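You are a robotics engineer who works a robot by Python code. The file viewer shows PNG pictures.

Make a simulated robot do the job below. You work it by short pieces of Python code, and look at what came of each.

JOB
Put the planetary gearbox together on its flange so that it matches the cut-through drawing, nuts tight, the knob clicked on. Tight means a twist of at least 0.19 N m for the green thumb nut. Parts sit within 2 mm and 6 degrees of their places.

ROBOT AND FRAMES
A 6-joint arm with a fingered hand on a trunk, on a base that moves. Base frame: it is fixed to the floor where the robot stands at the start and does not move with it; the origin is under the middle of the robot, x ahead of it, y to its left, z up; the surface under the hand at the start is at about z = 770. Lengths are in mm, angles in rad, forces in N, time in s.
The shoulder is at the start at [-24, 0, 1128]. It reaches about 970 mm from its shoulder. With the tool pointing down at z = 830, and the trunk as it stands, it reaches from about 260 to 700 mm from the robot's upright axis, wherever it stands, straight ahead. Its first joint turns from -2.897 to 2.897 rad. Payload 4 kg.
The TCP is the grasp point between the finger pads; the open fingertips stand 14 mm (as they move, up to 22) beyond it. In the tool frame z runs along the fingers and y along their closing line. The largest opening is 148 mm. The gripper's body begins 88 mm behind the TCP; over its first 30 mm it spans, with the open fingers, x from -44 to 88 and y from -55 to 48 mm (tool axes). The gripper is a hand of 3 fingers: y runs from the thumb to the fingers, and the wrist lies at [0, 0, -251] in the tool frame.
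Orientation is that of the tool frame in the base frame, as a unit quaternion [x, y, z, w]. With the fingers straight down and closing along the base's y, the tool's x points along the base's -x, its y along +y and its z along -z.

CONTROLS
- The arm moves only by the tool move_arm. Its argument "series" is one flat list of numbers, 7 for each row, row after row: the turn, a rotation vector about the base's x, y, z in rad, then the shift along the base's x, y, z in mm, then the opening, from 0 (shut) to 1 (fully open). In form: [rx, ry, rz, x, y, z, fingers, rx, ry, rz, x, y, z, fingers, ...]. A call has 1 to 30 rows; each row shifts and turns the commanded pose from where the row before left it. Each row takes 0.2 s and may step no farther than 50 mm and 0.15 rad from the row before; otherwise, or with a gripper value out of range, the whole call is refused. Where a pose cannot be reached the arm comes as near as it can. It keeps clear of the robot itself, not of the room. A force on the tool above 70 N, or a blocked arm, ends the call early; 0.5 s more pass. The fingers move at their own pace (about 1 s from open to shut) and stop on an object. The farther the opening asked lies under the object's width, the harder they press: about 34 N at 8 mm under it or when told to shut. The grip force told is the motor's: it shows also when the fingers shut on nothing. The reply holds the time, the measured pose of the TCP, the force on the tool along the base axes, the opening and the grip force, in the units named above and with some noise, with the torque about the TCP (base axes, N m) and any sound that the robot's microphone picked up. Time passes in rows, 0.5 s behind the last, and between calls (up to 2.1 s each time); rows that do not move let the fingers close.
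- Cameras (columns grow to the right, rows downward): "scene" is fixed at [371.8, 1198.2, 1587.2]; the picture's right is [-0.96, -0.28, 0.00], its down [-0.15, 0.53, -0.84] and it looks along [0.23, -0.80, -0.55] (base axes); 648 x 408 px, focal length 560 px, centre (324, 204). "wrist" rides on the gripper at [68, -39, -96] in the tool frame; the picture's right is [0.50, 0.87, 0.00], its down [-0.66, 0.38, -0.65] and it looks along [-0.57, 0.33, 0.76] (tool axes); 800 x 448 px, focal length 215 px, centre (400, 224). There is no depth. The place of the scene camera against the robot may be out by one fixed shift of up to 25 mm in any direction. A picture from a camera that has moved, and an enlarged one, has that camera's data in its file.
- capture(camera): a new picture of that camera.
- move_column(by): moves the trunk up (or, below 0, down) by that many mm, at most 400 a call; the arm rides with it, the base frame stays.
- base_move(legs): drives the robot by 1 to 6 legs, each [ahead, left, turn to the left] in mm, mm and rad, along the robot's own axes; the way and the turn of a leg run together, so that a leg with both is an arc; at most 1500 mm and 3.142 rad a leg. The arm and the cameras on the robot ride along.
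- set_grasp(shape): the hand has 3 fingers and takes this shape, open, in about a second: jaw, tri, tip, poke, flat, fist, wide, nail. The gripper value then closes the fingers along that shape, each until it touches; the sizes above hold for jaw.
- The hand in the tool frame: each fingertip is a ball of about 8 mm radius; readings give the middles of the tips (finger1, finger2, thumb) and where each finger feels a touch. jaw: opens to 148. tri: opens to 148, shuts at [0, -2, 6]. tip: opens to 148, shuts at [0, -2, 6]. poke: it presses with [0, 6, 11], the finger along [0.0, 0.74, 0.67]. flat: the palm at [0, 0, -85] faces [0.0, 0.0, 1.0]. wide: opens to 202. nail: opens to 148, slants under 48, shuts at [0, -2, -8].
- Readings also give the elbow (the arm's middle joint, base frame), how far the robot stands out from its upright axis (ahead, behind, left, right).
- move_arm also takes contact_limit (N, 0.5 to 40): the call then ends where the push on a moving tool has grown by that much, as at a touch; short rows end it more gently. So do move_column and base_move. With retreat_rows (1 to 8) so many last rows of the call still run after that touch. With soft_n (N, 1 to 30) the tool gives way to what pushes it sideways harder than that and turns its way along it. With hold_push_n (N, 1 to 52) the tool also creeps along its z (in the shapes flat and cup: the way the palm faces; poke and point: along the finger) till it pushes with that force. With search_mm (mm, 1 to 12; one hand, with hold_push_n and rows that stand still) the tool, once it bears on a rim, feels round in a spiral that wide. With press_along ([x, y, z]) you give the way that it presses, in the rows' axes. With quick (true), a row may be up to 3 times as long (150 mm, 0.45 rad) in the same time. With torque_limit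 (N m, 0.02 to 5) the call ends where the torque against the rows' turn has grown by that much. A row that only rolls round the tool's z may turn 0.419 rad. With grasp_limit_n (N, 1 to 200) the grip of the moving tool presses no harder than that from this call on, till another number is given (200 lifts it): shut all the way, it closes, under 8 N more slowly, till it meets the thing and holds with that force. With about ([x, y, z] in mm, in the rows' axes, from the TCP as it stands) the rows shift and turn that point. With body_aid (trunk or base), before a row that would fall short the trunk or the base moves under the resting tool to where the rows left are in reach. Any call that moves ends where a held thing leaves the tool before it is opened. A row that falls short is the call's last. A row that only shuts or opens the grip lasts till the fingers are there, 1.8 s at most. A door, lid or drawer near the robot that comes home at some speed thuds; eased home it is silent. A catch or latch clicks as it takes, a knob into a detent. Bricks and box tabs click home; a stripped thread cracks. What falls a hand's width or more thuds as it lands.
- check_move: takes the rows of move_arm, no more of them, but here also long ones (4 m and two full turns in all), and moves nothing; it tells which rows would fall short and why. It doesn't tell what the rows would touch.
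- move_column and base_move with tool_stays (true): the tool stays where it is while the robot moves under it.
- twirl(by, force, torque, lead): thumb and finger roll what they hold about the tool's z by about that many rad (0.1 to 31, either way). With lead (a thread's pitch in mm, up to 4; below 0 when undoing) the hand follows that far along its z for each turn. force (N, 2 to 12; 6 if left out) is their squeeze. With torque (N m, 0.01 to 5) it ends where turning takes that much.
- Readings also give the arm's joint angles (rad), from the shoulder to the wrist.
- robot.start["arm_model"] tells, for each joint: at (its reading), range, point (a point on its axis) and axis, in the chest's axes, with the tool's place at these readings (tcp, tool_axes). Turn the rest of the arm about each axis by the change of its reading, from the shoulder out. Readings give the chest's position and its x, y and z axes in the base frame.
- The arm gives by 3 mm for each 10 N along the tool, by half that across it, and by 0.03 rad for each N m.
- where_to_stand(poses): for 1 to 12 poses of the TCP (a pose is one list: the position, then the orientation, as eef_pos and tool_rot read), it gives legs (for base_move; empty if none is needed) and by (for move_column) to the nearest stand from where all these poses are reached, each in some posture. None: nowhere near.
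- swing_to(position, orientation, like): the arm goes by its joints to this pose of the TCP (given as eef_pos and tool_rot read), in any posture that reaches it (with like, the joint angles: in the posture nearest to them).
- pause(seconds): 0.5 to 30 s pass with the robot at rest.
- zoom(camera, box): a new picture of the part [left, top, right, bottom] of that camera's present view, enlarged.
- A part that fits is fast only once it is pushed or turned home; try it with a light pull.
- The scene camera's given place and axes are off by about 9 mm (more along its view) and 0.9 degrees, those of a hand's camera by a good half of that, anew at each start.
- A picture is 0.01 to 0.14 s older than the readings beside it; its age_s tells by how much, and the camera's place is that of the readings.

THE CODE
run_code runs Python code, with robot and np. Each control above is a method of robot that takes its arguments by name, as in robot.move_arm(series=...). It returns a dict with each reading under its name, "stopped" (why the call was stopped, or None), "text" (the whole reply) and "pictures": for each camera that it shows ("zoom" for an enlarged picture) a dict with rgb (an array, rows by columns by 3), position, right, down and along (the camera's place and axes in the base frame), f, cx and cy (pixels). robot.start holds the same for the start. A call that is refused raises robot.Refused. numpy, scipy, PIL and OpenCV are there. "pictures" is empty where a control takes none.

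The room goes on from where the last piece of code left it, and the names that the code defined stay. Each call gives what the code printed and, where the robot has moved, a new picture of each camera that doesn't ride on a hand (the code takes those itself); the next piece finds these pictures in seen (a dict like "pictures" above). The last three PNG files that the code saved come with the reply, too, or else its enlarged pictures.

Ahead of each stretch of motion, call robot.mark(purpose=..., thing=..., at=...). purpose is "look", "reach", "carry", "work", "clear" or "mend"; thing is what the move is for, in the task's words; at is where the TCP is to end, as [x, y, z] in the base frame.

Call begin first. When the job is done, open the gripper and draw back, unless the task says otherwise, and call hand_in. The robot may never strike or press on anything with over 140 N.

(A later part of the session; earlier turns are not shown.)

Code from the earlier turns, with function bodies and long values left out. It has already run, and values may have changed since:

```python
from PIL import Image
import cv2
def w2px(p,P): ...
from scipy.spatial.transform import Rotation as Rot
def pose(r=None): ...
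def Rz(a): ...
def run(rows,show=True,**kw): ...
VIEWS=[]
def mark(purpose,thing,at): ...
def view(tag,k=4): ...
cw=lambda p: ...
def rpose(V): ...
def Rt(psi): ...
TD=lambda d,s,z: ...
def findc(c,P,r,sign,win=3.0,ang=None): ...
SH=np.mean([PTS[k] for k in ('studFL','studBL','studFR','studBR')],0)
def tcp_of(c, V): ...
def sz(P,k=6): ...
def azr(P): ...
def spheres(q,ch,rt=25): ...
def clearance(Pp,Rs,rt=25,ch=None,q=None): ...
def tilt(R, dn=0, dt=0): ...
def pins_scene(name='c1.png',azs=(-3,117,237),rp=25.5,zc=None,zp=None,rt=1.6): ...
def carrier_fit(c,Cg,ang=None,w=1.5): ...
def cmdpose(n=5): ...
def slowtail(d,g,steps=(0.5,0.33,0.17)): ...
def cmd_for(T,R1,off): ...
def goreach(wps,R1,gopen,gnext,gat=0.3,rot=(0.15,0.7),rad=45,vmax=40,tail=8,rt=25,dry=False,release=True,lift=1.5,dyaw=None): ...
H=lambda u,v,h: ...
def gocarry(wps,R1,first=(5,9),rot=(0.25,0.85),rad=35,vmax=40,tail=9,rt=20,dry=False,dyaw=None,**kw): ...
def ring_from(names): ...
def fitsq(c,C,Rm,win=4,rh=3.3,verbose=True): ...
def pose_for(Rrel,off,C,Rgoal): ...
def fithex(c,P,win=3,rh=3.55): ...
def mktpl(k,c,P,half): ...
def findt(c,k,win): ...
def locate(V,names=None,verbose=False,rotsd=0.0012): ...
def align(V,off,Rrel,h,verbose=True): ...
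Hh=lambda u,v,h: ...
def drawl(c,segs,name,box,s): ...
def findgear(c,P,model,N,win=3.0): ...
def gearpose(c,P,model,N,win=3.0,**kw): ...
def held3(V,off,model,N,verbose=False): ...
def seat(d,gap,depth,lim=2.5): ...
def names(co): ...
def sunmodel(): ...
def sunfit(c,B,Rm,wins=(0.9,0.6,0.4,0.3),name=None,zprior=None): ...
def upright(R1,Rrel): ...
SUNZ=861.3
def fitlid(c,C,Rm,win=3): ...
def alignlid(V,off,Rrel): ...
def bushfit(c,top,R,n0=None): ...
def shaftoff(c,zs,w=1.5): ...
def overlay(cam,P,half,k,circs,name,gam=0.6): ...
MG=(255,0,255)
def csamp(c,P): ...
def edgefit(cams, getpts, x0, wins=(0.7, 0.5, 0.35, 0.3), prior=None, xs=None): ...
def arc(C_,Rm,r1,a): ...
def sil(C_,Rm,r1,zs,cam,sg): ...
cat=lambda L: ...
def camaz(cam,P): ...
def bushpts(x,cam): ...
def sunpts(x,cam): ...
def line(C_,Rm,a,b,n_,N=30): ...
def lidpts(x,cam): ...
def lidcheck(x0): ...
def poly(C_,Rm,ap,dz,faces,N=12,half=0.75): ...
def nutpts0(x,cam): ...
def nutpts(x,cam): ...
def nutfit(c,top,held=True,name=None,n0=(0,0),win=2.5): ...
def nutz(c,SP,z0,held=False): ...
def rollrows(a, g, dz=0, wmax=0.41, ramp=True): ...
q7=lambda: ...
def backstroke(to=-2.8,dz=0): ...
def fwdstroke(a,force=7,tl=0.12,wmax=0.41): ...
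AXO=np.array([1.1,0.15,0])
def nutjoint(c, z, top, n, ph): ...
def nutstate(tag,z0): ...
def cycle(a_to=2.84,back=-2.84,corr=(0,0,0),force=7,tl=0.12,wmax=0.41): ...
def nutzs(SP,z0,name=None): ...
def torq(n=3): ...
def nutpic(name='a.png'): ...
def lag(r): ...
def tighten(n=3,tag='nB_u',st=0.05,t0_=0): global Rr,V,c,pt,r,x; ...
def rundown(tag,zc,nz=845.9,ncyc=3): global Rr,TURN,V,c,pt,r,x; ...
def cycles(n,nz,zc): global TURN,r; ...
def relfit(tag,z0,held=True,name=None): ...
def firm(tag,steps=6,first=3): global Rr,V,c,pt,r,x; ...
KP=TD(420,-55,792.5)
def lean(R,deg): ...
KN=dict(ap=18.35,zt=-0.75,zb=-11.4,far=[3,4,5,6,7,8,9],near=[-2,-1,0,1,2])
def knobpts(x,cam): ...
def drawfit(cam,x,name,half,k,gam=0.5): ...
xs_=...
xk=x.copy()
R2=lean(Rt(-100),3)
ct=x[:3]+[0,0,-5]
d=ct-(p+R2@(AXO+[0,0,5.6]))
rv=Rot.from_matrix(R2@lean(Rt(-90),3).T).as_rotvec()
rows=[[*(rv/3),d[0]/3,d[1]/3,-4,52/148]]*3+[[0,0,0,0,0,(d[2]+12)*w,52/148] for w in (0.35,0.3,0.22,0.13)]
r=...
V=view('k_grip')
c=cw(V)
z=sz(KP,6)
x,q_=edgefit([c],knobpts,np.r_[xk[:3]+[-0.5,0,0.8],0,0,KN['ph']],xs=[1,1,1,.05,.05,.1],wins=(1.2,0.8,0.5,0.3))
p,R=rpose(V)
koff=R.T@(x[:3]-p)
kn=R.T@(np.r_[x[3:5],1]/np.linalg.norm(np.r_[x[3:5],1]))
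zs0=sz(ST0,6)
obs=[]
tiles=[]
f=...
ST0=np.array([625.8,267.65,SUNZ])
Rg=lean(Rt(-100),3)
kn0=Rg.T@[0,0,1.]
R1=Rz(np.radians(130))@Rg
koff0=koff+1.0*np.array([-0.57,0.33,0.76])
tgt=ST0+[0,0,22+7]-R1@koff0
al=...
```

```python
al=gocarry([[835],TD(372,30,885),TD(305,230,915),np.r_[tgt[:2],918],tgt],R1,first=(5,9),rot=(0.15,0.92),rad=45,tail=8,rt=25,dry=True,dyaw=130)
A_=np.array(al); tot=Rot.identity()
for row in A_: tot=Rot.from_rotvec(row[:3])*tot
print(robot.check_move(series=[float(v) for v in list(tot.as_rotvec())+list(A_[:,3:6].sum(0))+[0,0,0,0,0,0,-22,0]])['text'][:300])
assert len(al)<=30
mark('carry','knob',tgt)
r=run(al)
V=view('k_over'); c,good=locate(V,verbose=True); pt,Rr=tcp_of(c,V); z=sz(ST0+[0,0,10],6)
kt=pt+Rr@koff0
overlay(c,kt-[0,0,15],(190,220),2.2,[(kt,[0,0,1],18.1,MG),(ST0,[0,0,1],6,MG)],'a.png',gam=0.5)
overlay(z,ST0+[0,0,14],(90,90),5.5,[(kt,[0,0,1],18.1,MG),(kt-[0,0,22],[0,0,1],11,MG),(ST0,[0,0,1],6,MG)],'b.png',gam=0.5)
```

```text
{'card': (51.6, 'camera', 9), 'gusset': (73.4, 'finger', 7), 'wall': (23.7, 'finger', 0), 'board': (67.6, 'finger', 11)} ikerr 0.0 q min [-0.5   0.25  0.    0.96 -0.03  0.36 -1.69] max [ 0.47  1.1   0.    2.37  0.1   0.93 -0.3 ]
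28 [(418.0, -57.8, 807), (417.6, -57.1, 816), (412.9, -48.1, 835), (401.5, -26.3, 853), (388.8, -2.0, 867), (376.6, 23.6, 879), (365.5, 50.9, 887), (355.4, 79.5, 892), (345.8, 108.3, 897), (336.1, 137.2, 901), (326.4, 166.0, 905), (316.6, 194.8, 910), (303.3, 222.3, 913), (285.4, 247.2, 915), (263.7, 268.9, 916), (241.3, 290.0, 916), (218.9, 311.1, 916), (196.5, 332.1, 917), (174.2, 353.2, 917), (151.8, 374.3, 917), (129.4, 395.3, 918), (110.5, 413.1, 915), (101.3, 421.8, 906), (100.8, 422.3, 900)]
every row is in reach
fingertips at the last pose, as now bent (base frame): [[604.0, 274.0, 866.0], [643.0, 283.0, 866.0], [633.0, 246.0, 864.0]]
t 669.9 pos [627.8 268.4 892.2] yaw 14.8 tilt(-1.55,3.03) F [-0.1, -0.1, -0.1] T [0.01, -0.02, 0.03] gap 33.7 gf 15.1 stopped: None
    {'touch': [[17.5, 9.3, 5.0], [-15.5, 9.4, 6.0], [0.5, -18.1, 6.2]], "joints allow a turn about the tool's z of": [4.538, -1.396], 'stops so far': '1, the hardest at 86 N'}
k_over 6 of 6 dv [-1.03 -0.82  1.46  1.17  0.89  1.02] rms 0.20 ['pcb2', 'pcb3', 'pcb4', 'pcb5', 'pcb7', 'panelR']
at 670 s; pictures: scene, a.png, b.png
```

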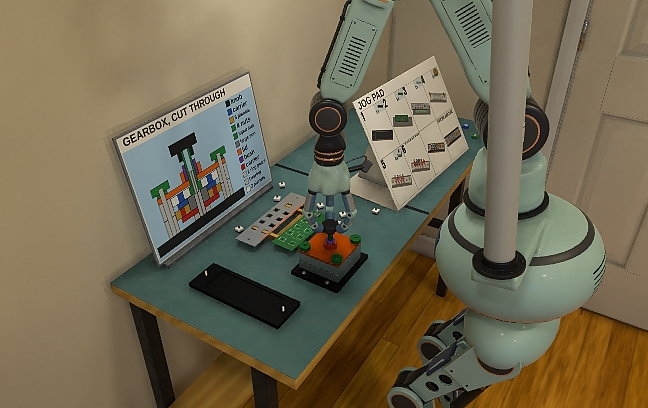

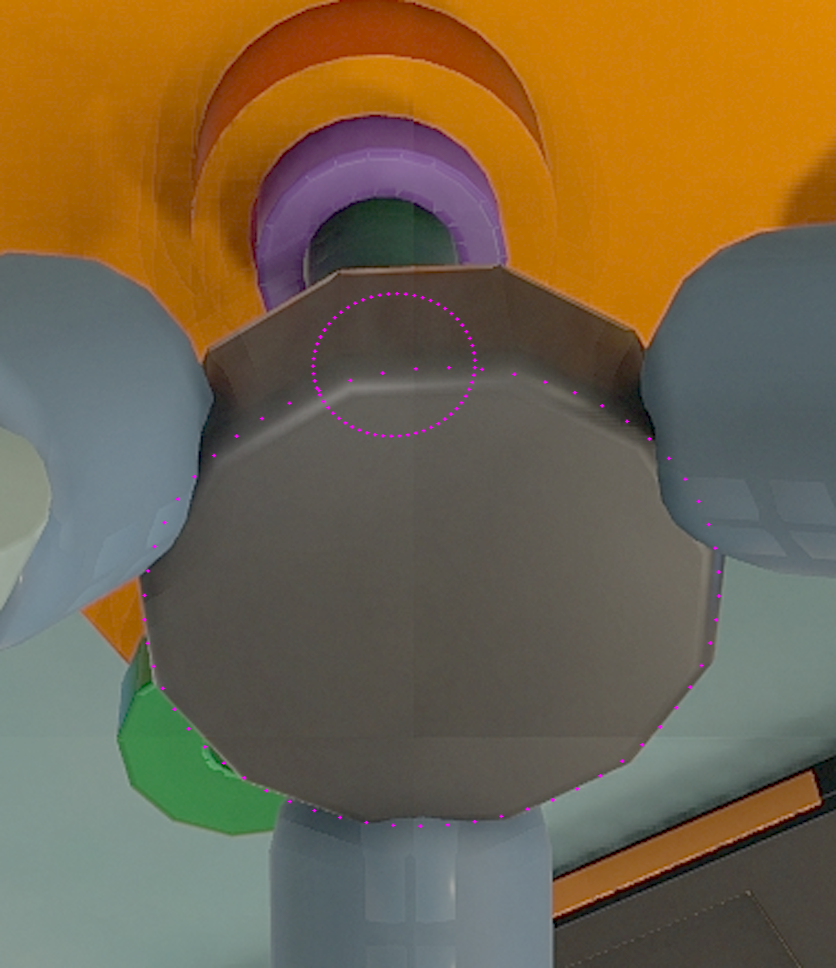

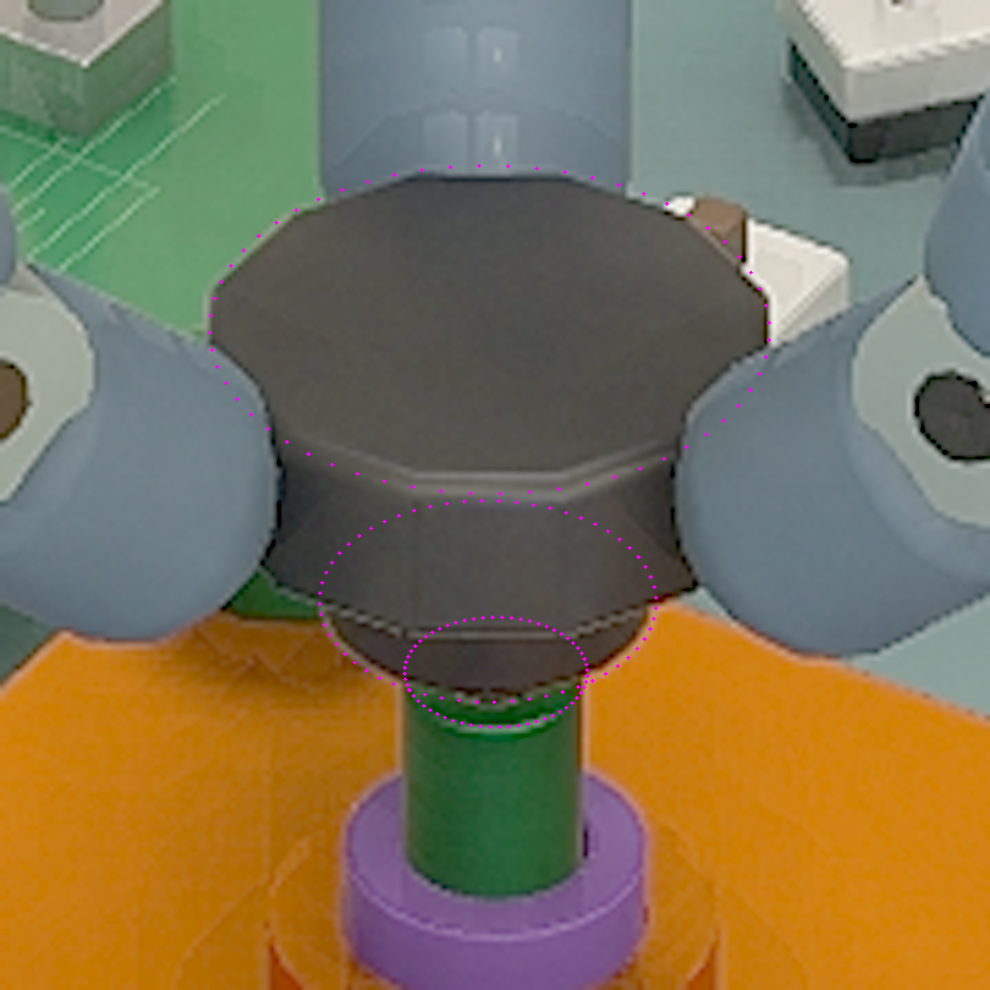

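```python
KN.update(far=[3,4,5,7,8,9],near=[-1,0,1],fars=[3,4,5,6,7,8,9],nears=[-1,0,1],hub=10.9)
def knobfit(c,z,kt,show=True):
    KN['C']=kt; KN['ph']=np.radians(camaz(c,kt))
    x,q_=edgefit([z,c],knobpts,np.r_[kt,0,0,KN['ph'],18.1],xs=[1,1,1,.05,.05,.1,1],wins=(0.8,0.6,0.4,0.3)); n=np.r_[x[3:5],1]; n/=np.linalg.norm(n)
    print('top',x[:3],'tilt',np.degrees(x[3:5]),'ap',x[6],'res',q_,'bottom',x[:3]-22*n)
    if show: drawfit(c,x,'a.png',np.array([170,170]),2.8); drawfit(z,x,'b.png',np.array([70,65]),7)
    return x,n
def shaftpts(y,cam):
    I3=np.eye(3); C_=np.r_[y[:2],847.0]; A=camaz(cam,C_)
    if cam['f']>1500: return cat([sil(C_,I3,y[2],np.arange(1,y[4] if len(y)>4 else 11,0.7),cam,sg) for sg in (1,-1)])
    return arc(np.r_[y[:2],y[3]],I3,y[2],A+np.arange(-80,81,6.))
x,n=knobfit(c,z,kt)
for cam,nm in ((c,'wrist'),(z,'scene')):
    A=camaz(cam,ST0)
    for rr,zz in ((15,841),(10,847)):
        f=findc(cam,np.r_[SH[:2],zz],rr,0,win=1.5,ang=A+np.arange(-80,81,6.)); print(nm,rr,f)
y,q_=edgefit([z],lambda y,cam:shaftpts(np.r_[y[0],ST0[1],y[1],847],cam),[ST0[0],6.0],wins=(0.6,0.4)); print('shaft (scene)',y,q_)
```

```text
top [625.83 269.48 890.31] tilt [ 0.17 -0.32] ap 18.314575563553973 res 0.062 bottom [625.76 269.6  868.31]
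wrist 15 (array([625.93, 267.03, 841.  ]), 14.99, 1.0, 0.039)
wrist 10 (array([625.46, 267.11, 847.  ]), 9.89, 0.81, 0.036)
scene 15 (array([626.09, 266.99, 841.  ]), 15.06, 0.81, 0.032)
scene 10 (array([625.66, 267.89, 847.  ]), 10.05, 0.85, 0.037)
shaft (scene) [625.99   5.9 ] 0.018
at 670 s; pictures: a.png, b.png
```

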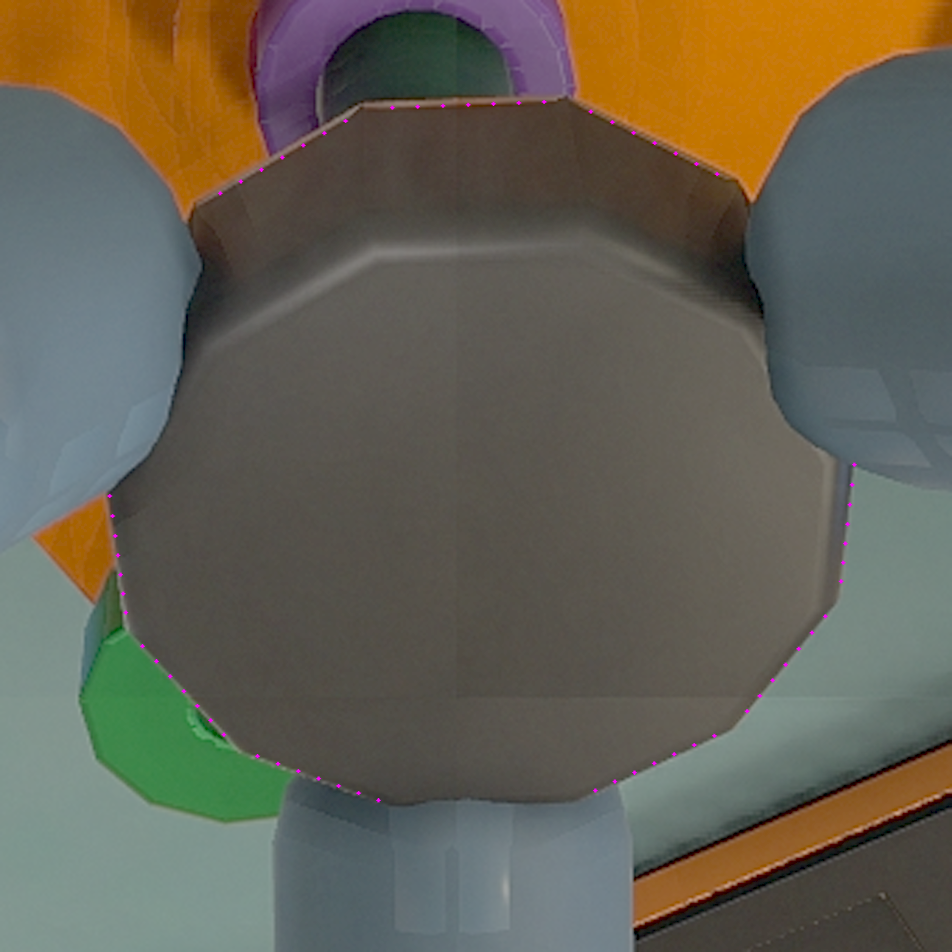

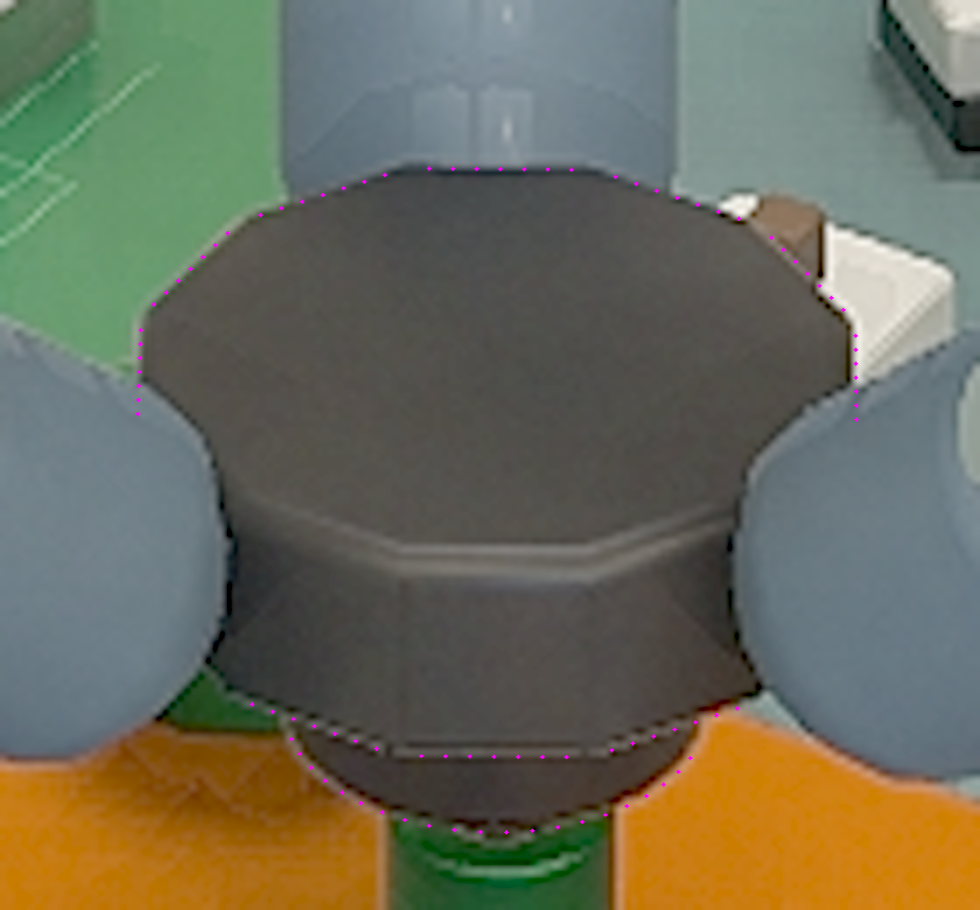

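```python
p=pose()[0]; mark('carry','knob',p+[0.1,-2.0,-17])
rows=[[0,0,0,0.1,-1.4,-2.5,0],[0,0,0,0,-0.6,-2.5,0],[0,0,0,0,0,-1.2,0],[0,0,0,0,0,-1.0,0]]+[[0,0,0,0,0,-1.4,0]]*7
r=run(rows,contact_limit=2.5)
def knobstate(tag):
    global V,c,pt,Rr,z,x,n
    V=view(tag); c,good=locate(V,verbose=True); pt,Rr=tcp_of(c,V); z=sz(ST0+[0,0,10],6); x,n=knobfit(c,z,pt+Rr@koff1)
    b=x[:3]-22*n; y,q_=edgefit([z],lambda y,cam:shaftpts(np.r_[y[0],ST0[1],y[1],847,max(3,min(11,b[2]-857))],cam),[ST0[0],6.0],wins=(0.8,0.5,0.4))
    print('shaft top - knob bottom',ST0-b,'shaft x',y,'knob in tool',Rr.T@(x[:3]-pt)); overlay(z,ST0,(80,80),6,[(ST0,[0,0,1],6,MG),(b,n,11,(0,255,255))],'c.png',gam=0.5)
koff1=Rr.T@(x[:3]-pt); print(koff1)
knobstate('k_down')
```

```text
t 671.9 pos [627.3 266.4 883.4] yaw 14.8 tilt(-1.55,3.03) F [-0.6, -0.3, 0.9] T [0.0, -0.02, -0.06] gap 33.8 gf 14.7 stopped: stopped in row 7: the force on the tool changed by as much as was asked; the commanded pose now lies on the row's line, as far along as the tool got
    {'touch': [[17.3, 9.5, 3.8], [-14.6, 9.6, 5.7], [-0.3, -18.5, 5.8]], "joints allow a turn about the tool's z of": [4.538, -1.396], 'stops so far': '1, the hardest at 86 N', 'stopped in row 7': "the force on the tool changed by as much as was asked; the commanded pose now lies on the row's line, as far along as the tool got"}
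[1.88 0.75 2.04]
k_down 5 of 5 dv [-0.49 -0.62  0.73  1.19  1.05  0.51] rms 0.18 ['pcb3', 'pcb4', 'pcb5', 'pcb7', 'panelR']
top [627.51 267.27 882.61] tilt [ 0.39 -0.18] ap 18.307468657968933 res 0.061 bottom [627.36 267.33 860.61]
shaft top - knob bottom [-1.56  0.32  0.69] shaft x [625.94   5.58] knob in tool [1.74 0.67 1.66]
at 672 s; pictures: scene, a.png, b.png, c.png
```

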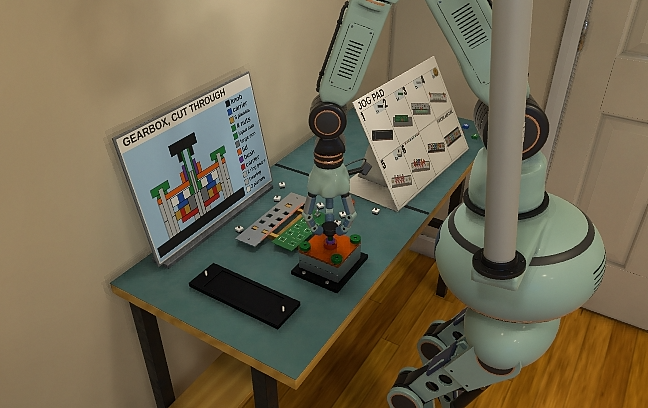

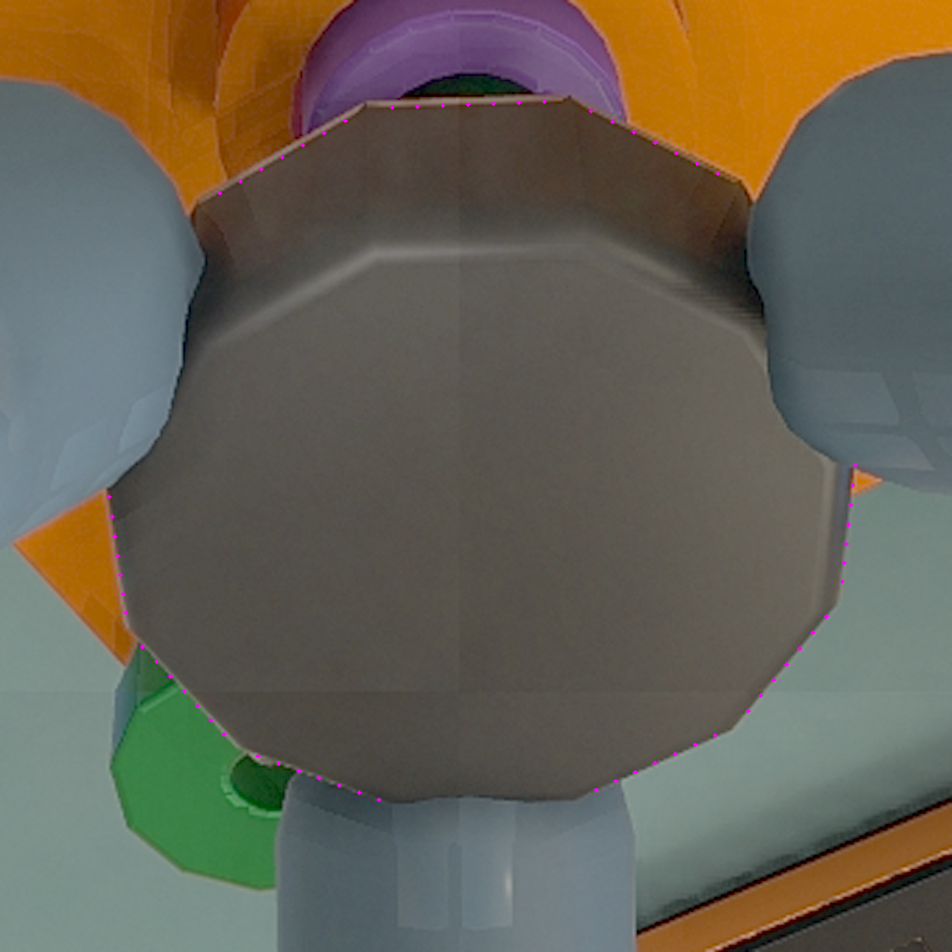

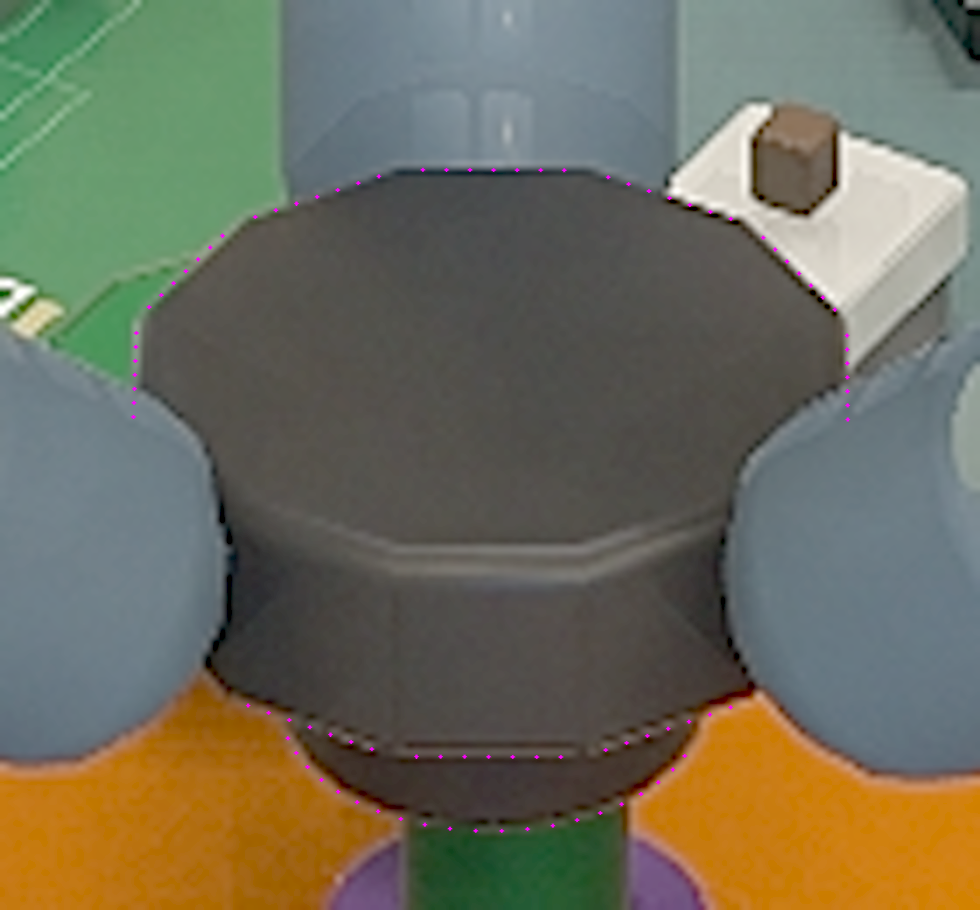

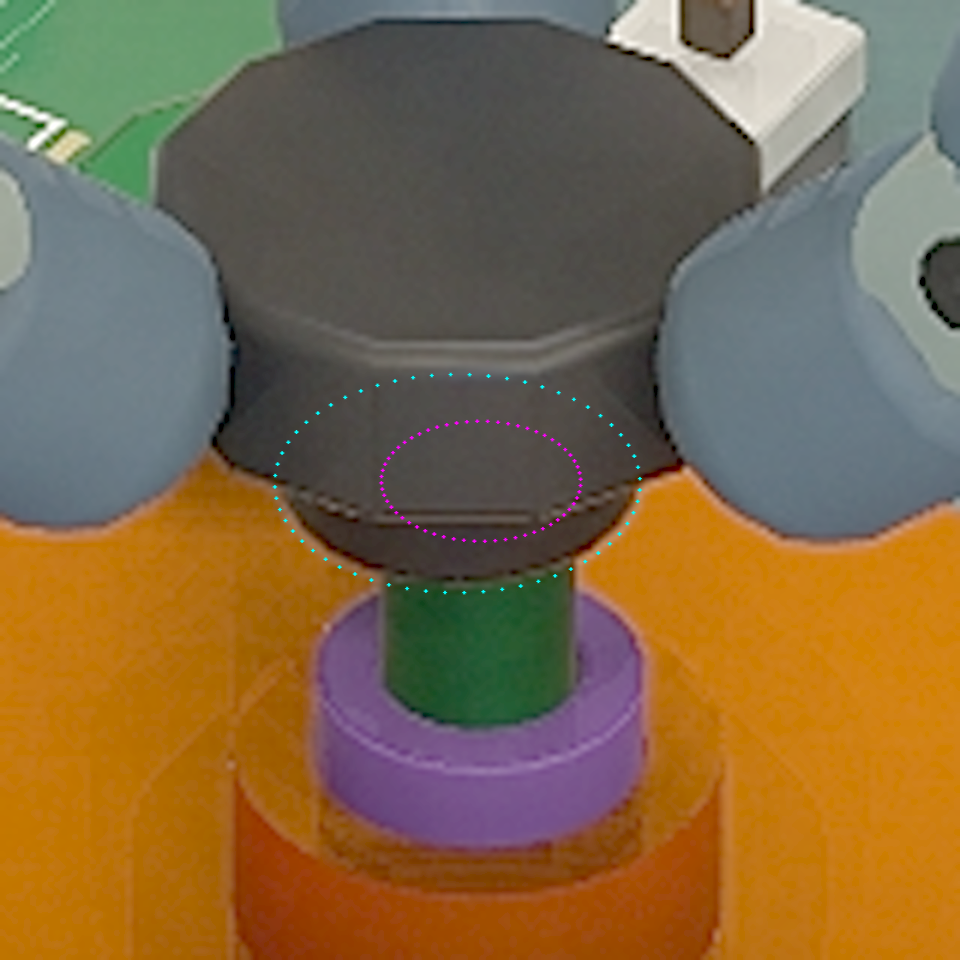

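```python
p=pose()[0]; mark('work','knob',p+[-1.6,0.3,-9])
r=run([[0,0,0,-0.38,0.08,0,0]]*6+[[0,0,0,0,0,0,0]]*2,hold_push_n=2.0,press_along=[0,0,-1])
knobstate('k_down2')
```

```text
t 674.0 pos [625.4 266.4 884.2] yaw 14.8 tilt(-1.55,3.03) F [-0.5, -0.7, -0.3] T [0.0, 0.0, -0.01] gap 33.6 gf 10.2 stopped: None
    {'mean force': [0.89, 0.24, 1.05], 'touch': [[17.1, 9.4, 4.5], [-15.2, 8.9, 6.4], [-0.4, -17.6, 6.0]], "joints allow a turn about the tool's z of": [4.538, -1.396], 'stops so far': '1, the hardest at 86 N'}
k_down2 4 of 4 dv [-0.56 -0.33  0.64  1.22 -0.81  0.55] rms 0.25 ['pcb3', 'pcb4', 'pcb5', 'pcb7']
top [625.38 267.19 882.12] tilt [ 0.43 -0.37] ap 18.301798107005695 res 0.051 bottom [625.21 267.33 860.12]
shaft top - knob bottom [0.59 0.32 1.18] shaft x [625.42   5.73] knob in tool [1.93 0.65 2.04]
at 674 s; pictures: scene, a.png, b.png, c.png
```

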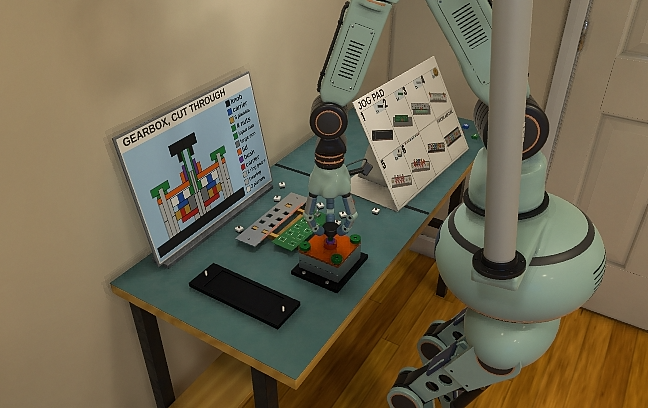

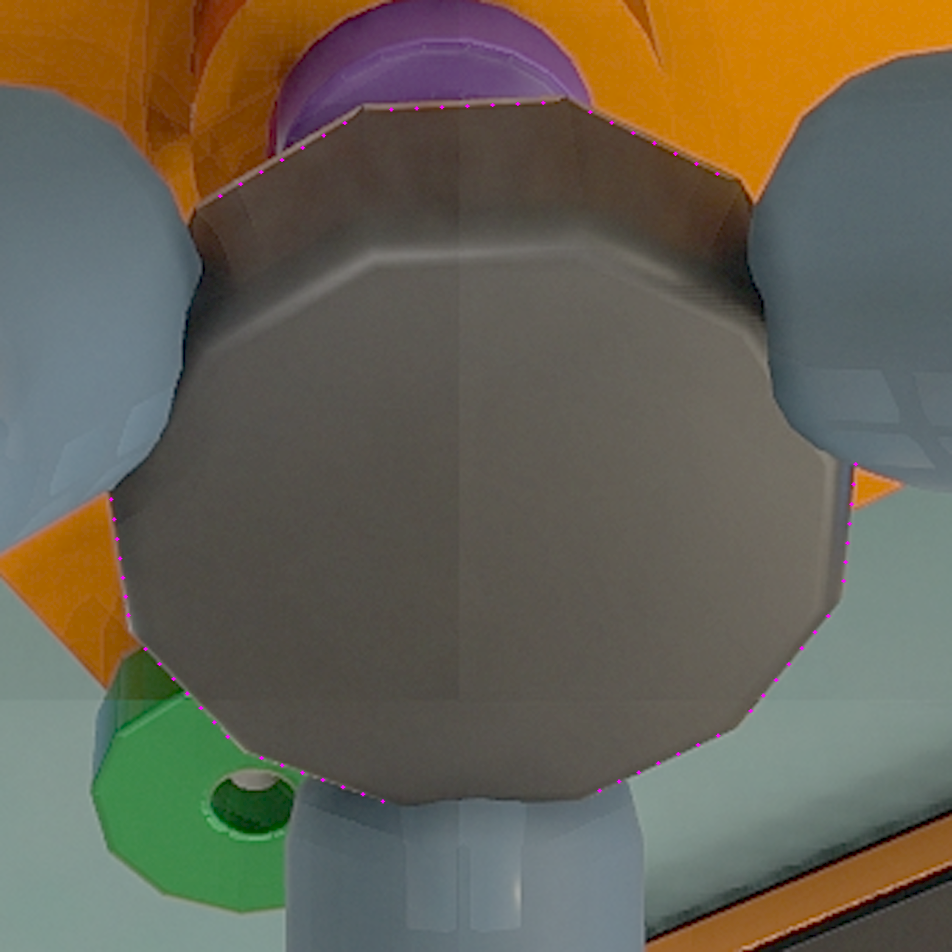

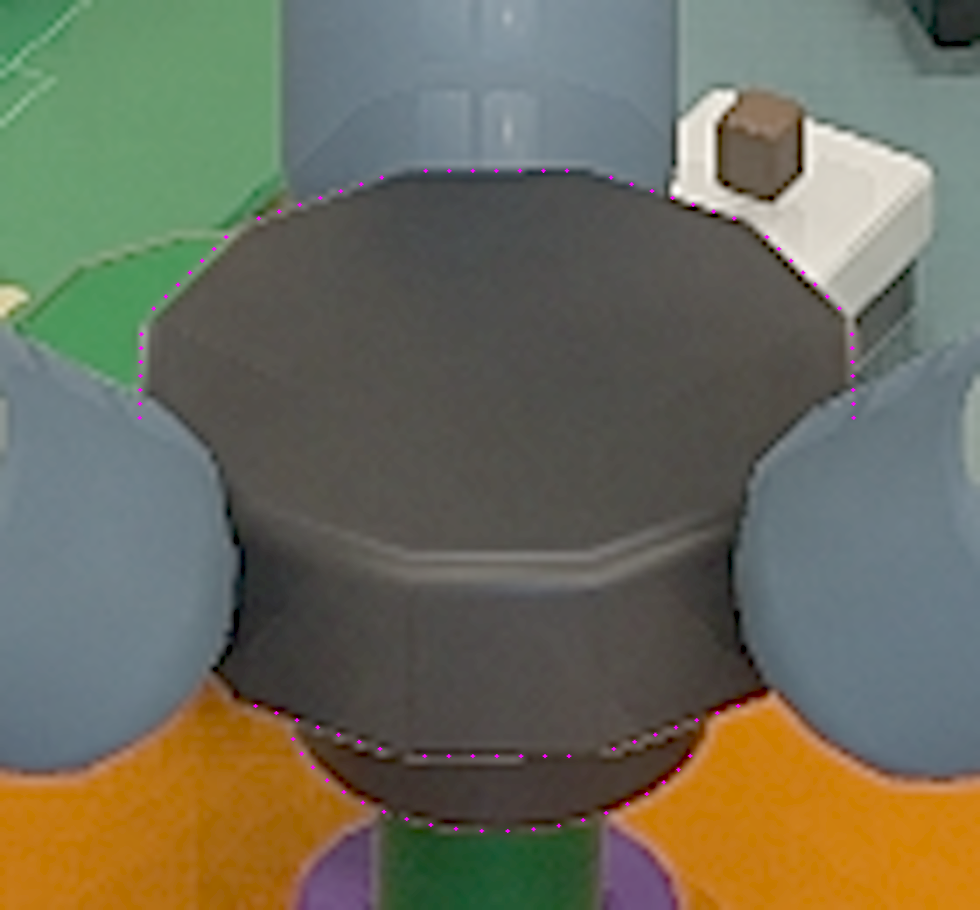

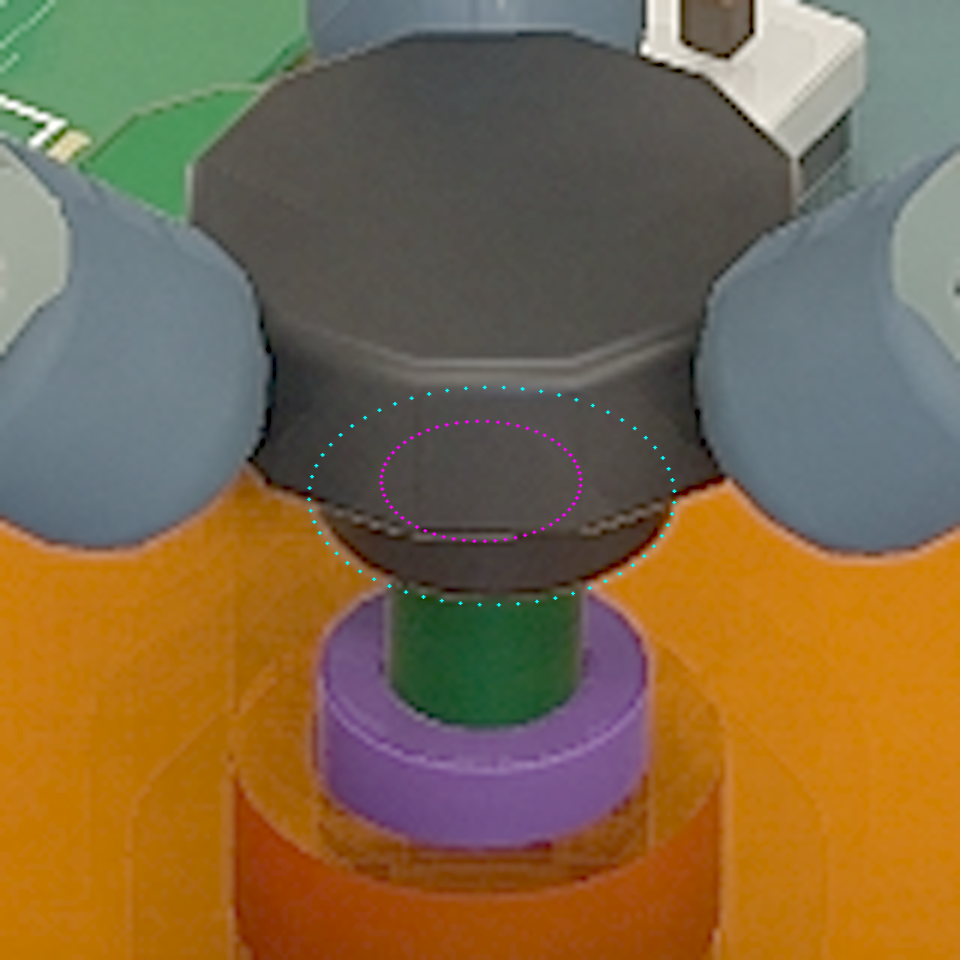

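```python
r=run([[0,0,0,0.2,0.1,-1.0,0]]*2+[[0,0,0,0,0,-1.3,0]]*6,contact_limit=5.0)
knobstate('k_down3')
```

```text
t 676.1 pos [626.3 267.2 874.7] yaw 14.8 tilt(-1.55,3.03) F [0.2, -0.4, 2.1] T [-0.04, -0.03, 0.0] gap 33.6 gf 12.6 stopped: None
    {'touch': [[16.8, 8.7, 5.2], [-14.5, 8.2, 6.4], [0.2, -17.4, 6.2]], "joints allow a turn about the tool's z of": [4.538, -1.396], 'stops so far': '1, the hardest at 86 N'}
k_down3 4 of 4 dv [-0.35 -0.39  0.36  1.68 -0.66  0.45] rms 0.18 ['pcb3', 'pcb4', 'pcb5', 'pcb7']
top [626.54 267.99 873.59] tilt [ 0.97 -0.37] ap 18.411987498625912 res 0.064 bottom [626.17 268.14 851.59]
shaft top - knob bottom [-0.37 -0.49  9.71] shaft x [625.78   6.9 ] knob in tool [1.68 0.69 2.24]
at 676 s; pictures: scene, a.png, b.png, c.png
```

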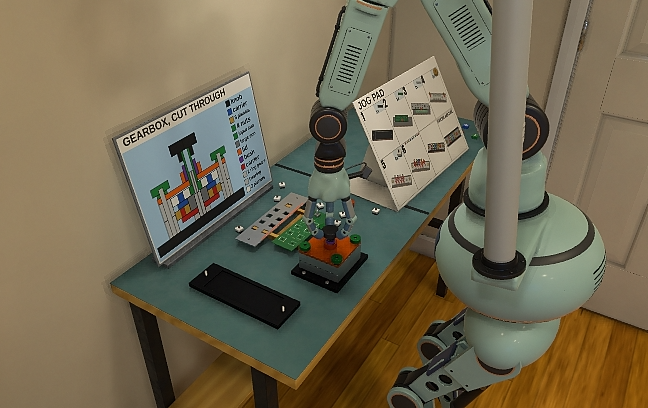

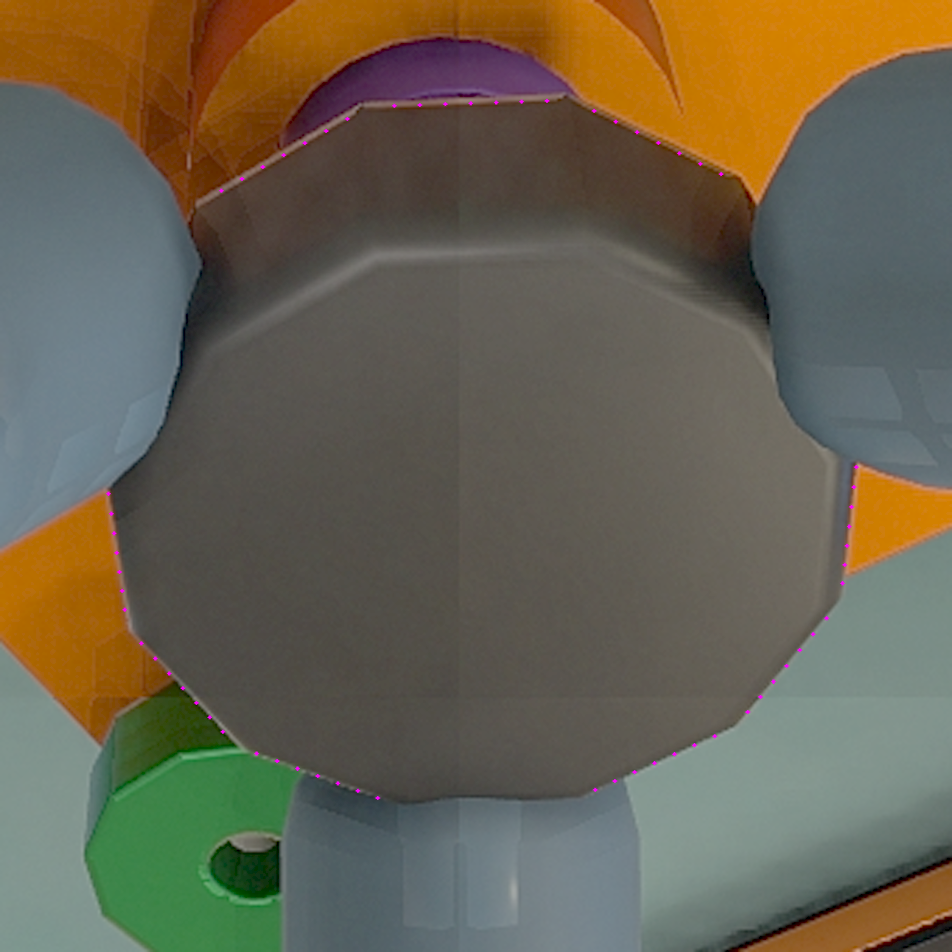

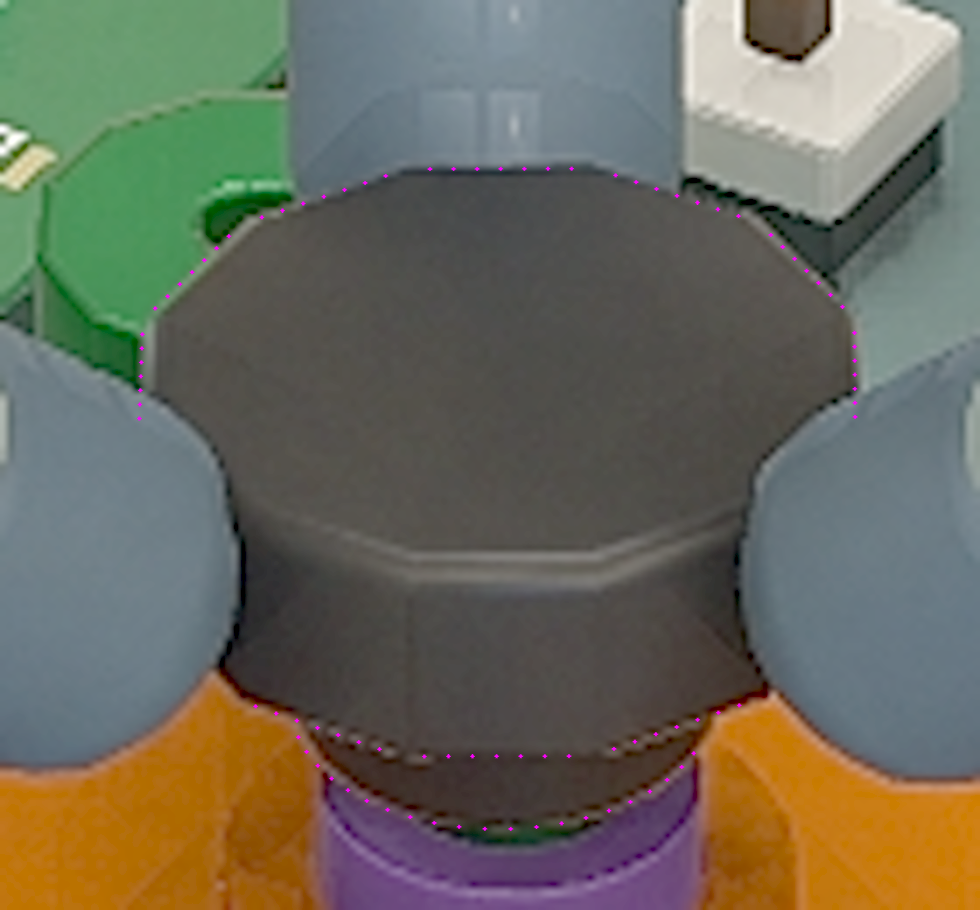

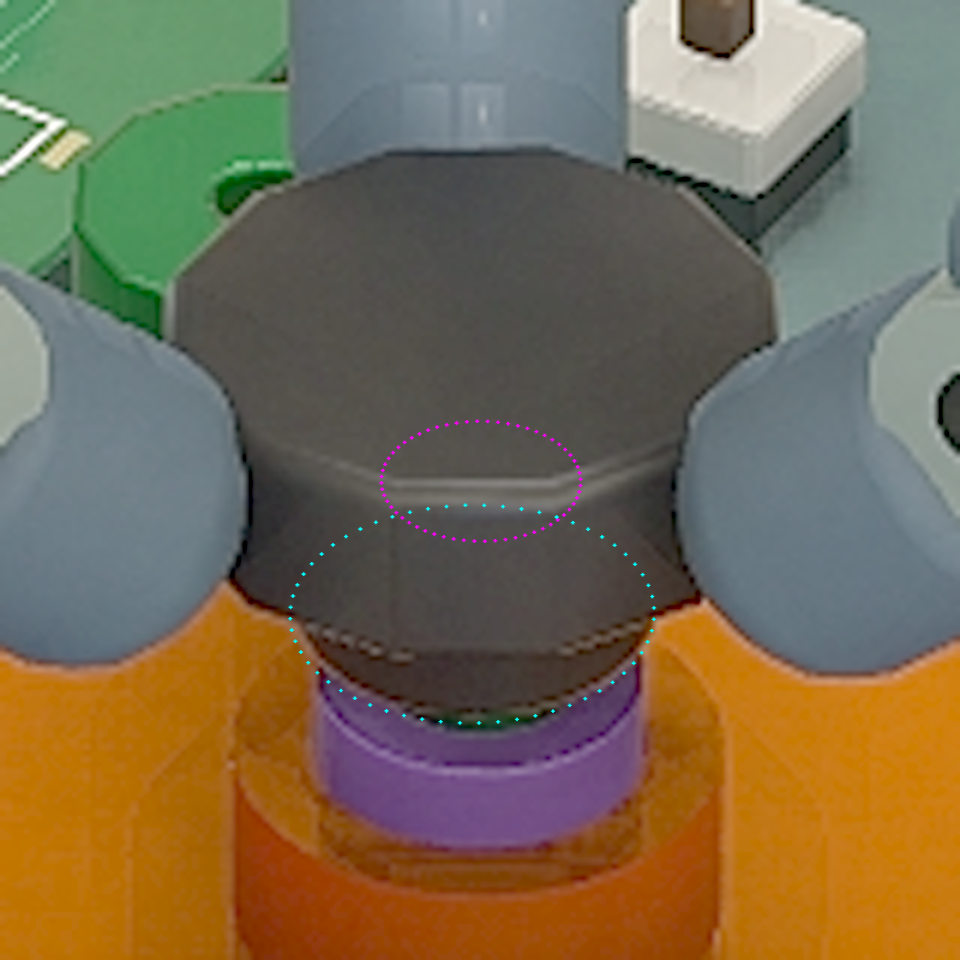

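```python
mark('work','knob',pose()[0]+[0,0,-1.5])
r=run([[0,0,0,0,0,0,0]]+[[0,0,0,-0.05,-0.05,-0.9,0]]*6,contact_limit=13,grasp_limit_n=25); print(r['text'])
knobstate('k_press')
```

```text
t 677.6 pos [627.2 266.1 871.4] yaw 14.9 tilt(-1.07,2.86) F [3.1, -2.0, 12.7] T [-0.05, -0.07, -0.03] gap 34.3 gf 25.0 stopped: None
    {'touch': [[17.4, 10.1, 4.8], [-15.6, 9.7, 5.9], [-1.0, -16.6, 4.9]], "joints allow a turn about the tool's z of": [4.538, -1.396], 'heard': 'snap', 'stops so far': '1, the hardest at 86 N'}
time: 677.6
eef_pos: [627.2, 266.1, 871.4]
tool_rot: [-0.13, 0.991, 0.026, -0.006]
contact_force: [3.1, -2.0, 12.7]
wrist_torque: [-0.05, -0.07, -0.03]
finger_gap: 34.3
grasp_force: 25.0
shape: tip
fingertips: [[20.5, 13.3, 5.4], [-19.4, 10.9, 5.6], [0.5, -22.1, 3.9]]
touch: [[17.4, 10.1, 4.8], [-15.6, 9.7, 5.9], [-1.0, -16.6, 4.9]]
joint angles: [-0.496, 0.365, 0.0, 2.374, -0.026, 0.3, -1.574]
elbow: [504.4, 202.9, 1443.1]
joints allow a turn about the tool's z of: [4.538, -1.396]
trunk travel left (down, up): [-278.0, 39.0]
robot x, y, heading: [316.9, 171.2, -0.267]
stands out: [334.0, 276.0, 336.0, 260.0]
chest position: [270.5, 183.3, 1132.5]
chest axes: [[0.9575, -0.2581, -0.1292], [0.2603, 0.9655, 0.0004], [0.1246, -0.034, 0.9916]]
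heard: snap
stops so far: 1, the hardest at 86 N
k_press 4 of 4 dv [-0.09 -0.4   0.69  1.55  0.47  0.6 ] rms 0.28 ['pcb3', 'pcb4', 'pcb5', 'pcb7']
top [625.87 267.91 872.57] tilt [1.03 1.16] ap 18.400672456479025 res 0.079 bottom [625.47 267.46 850.58]
shaft top - knob bottom [ 0.33  0.19 10.72] shaft x [625.59   6.74] knob in tool [1.74 1.21 0.72]
at 678 s; pictures: scene, a.png, b.png, c.png
```

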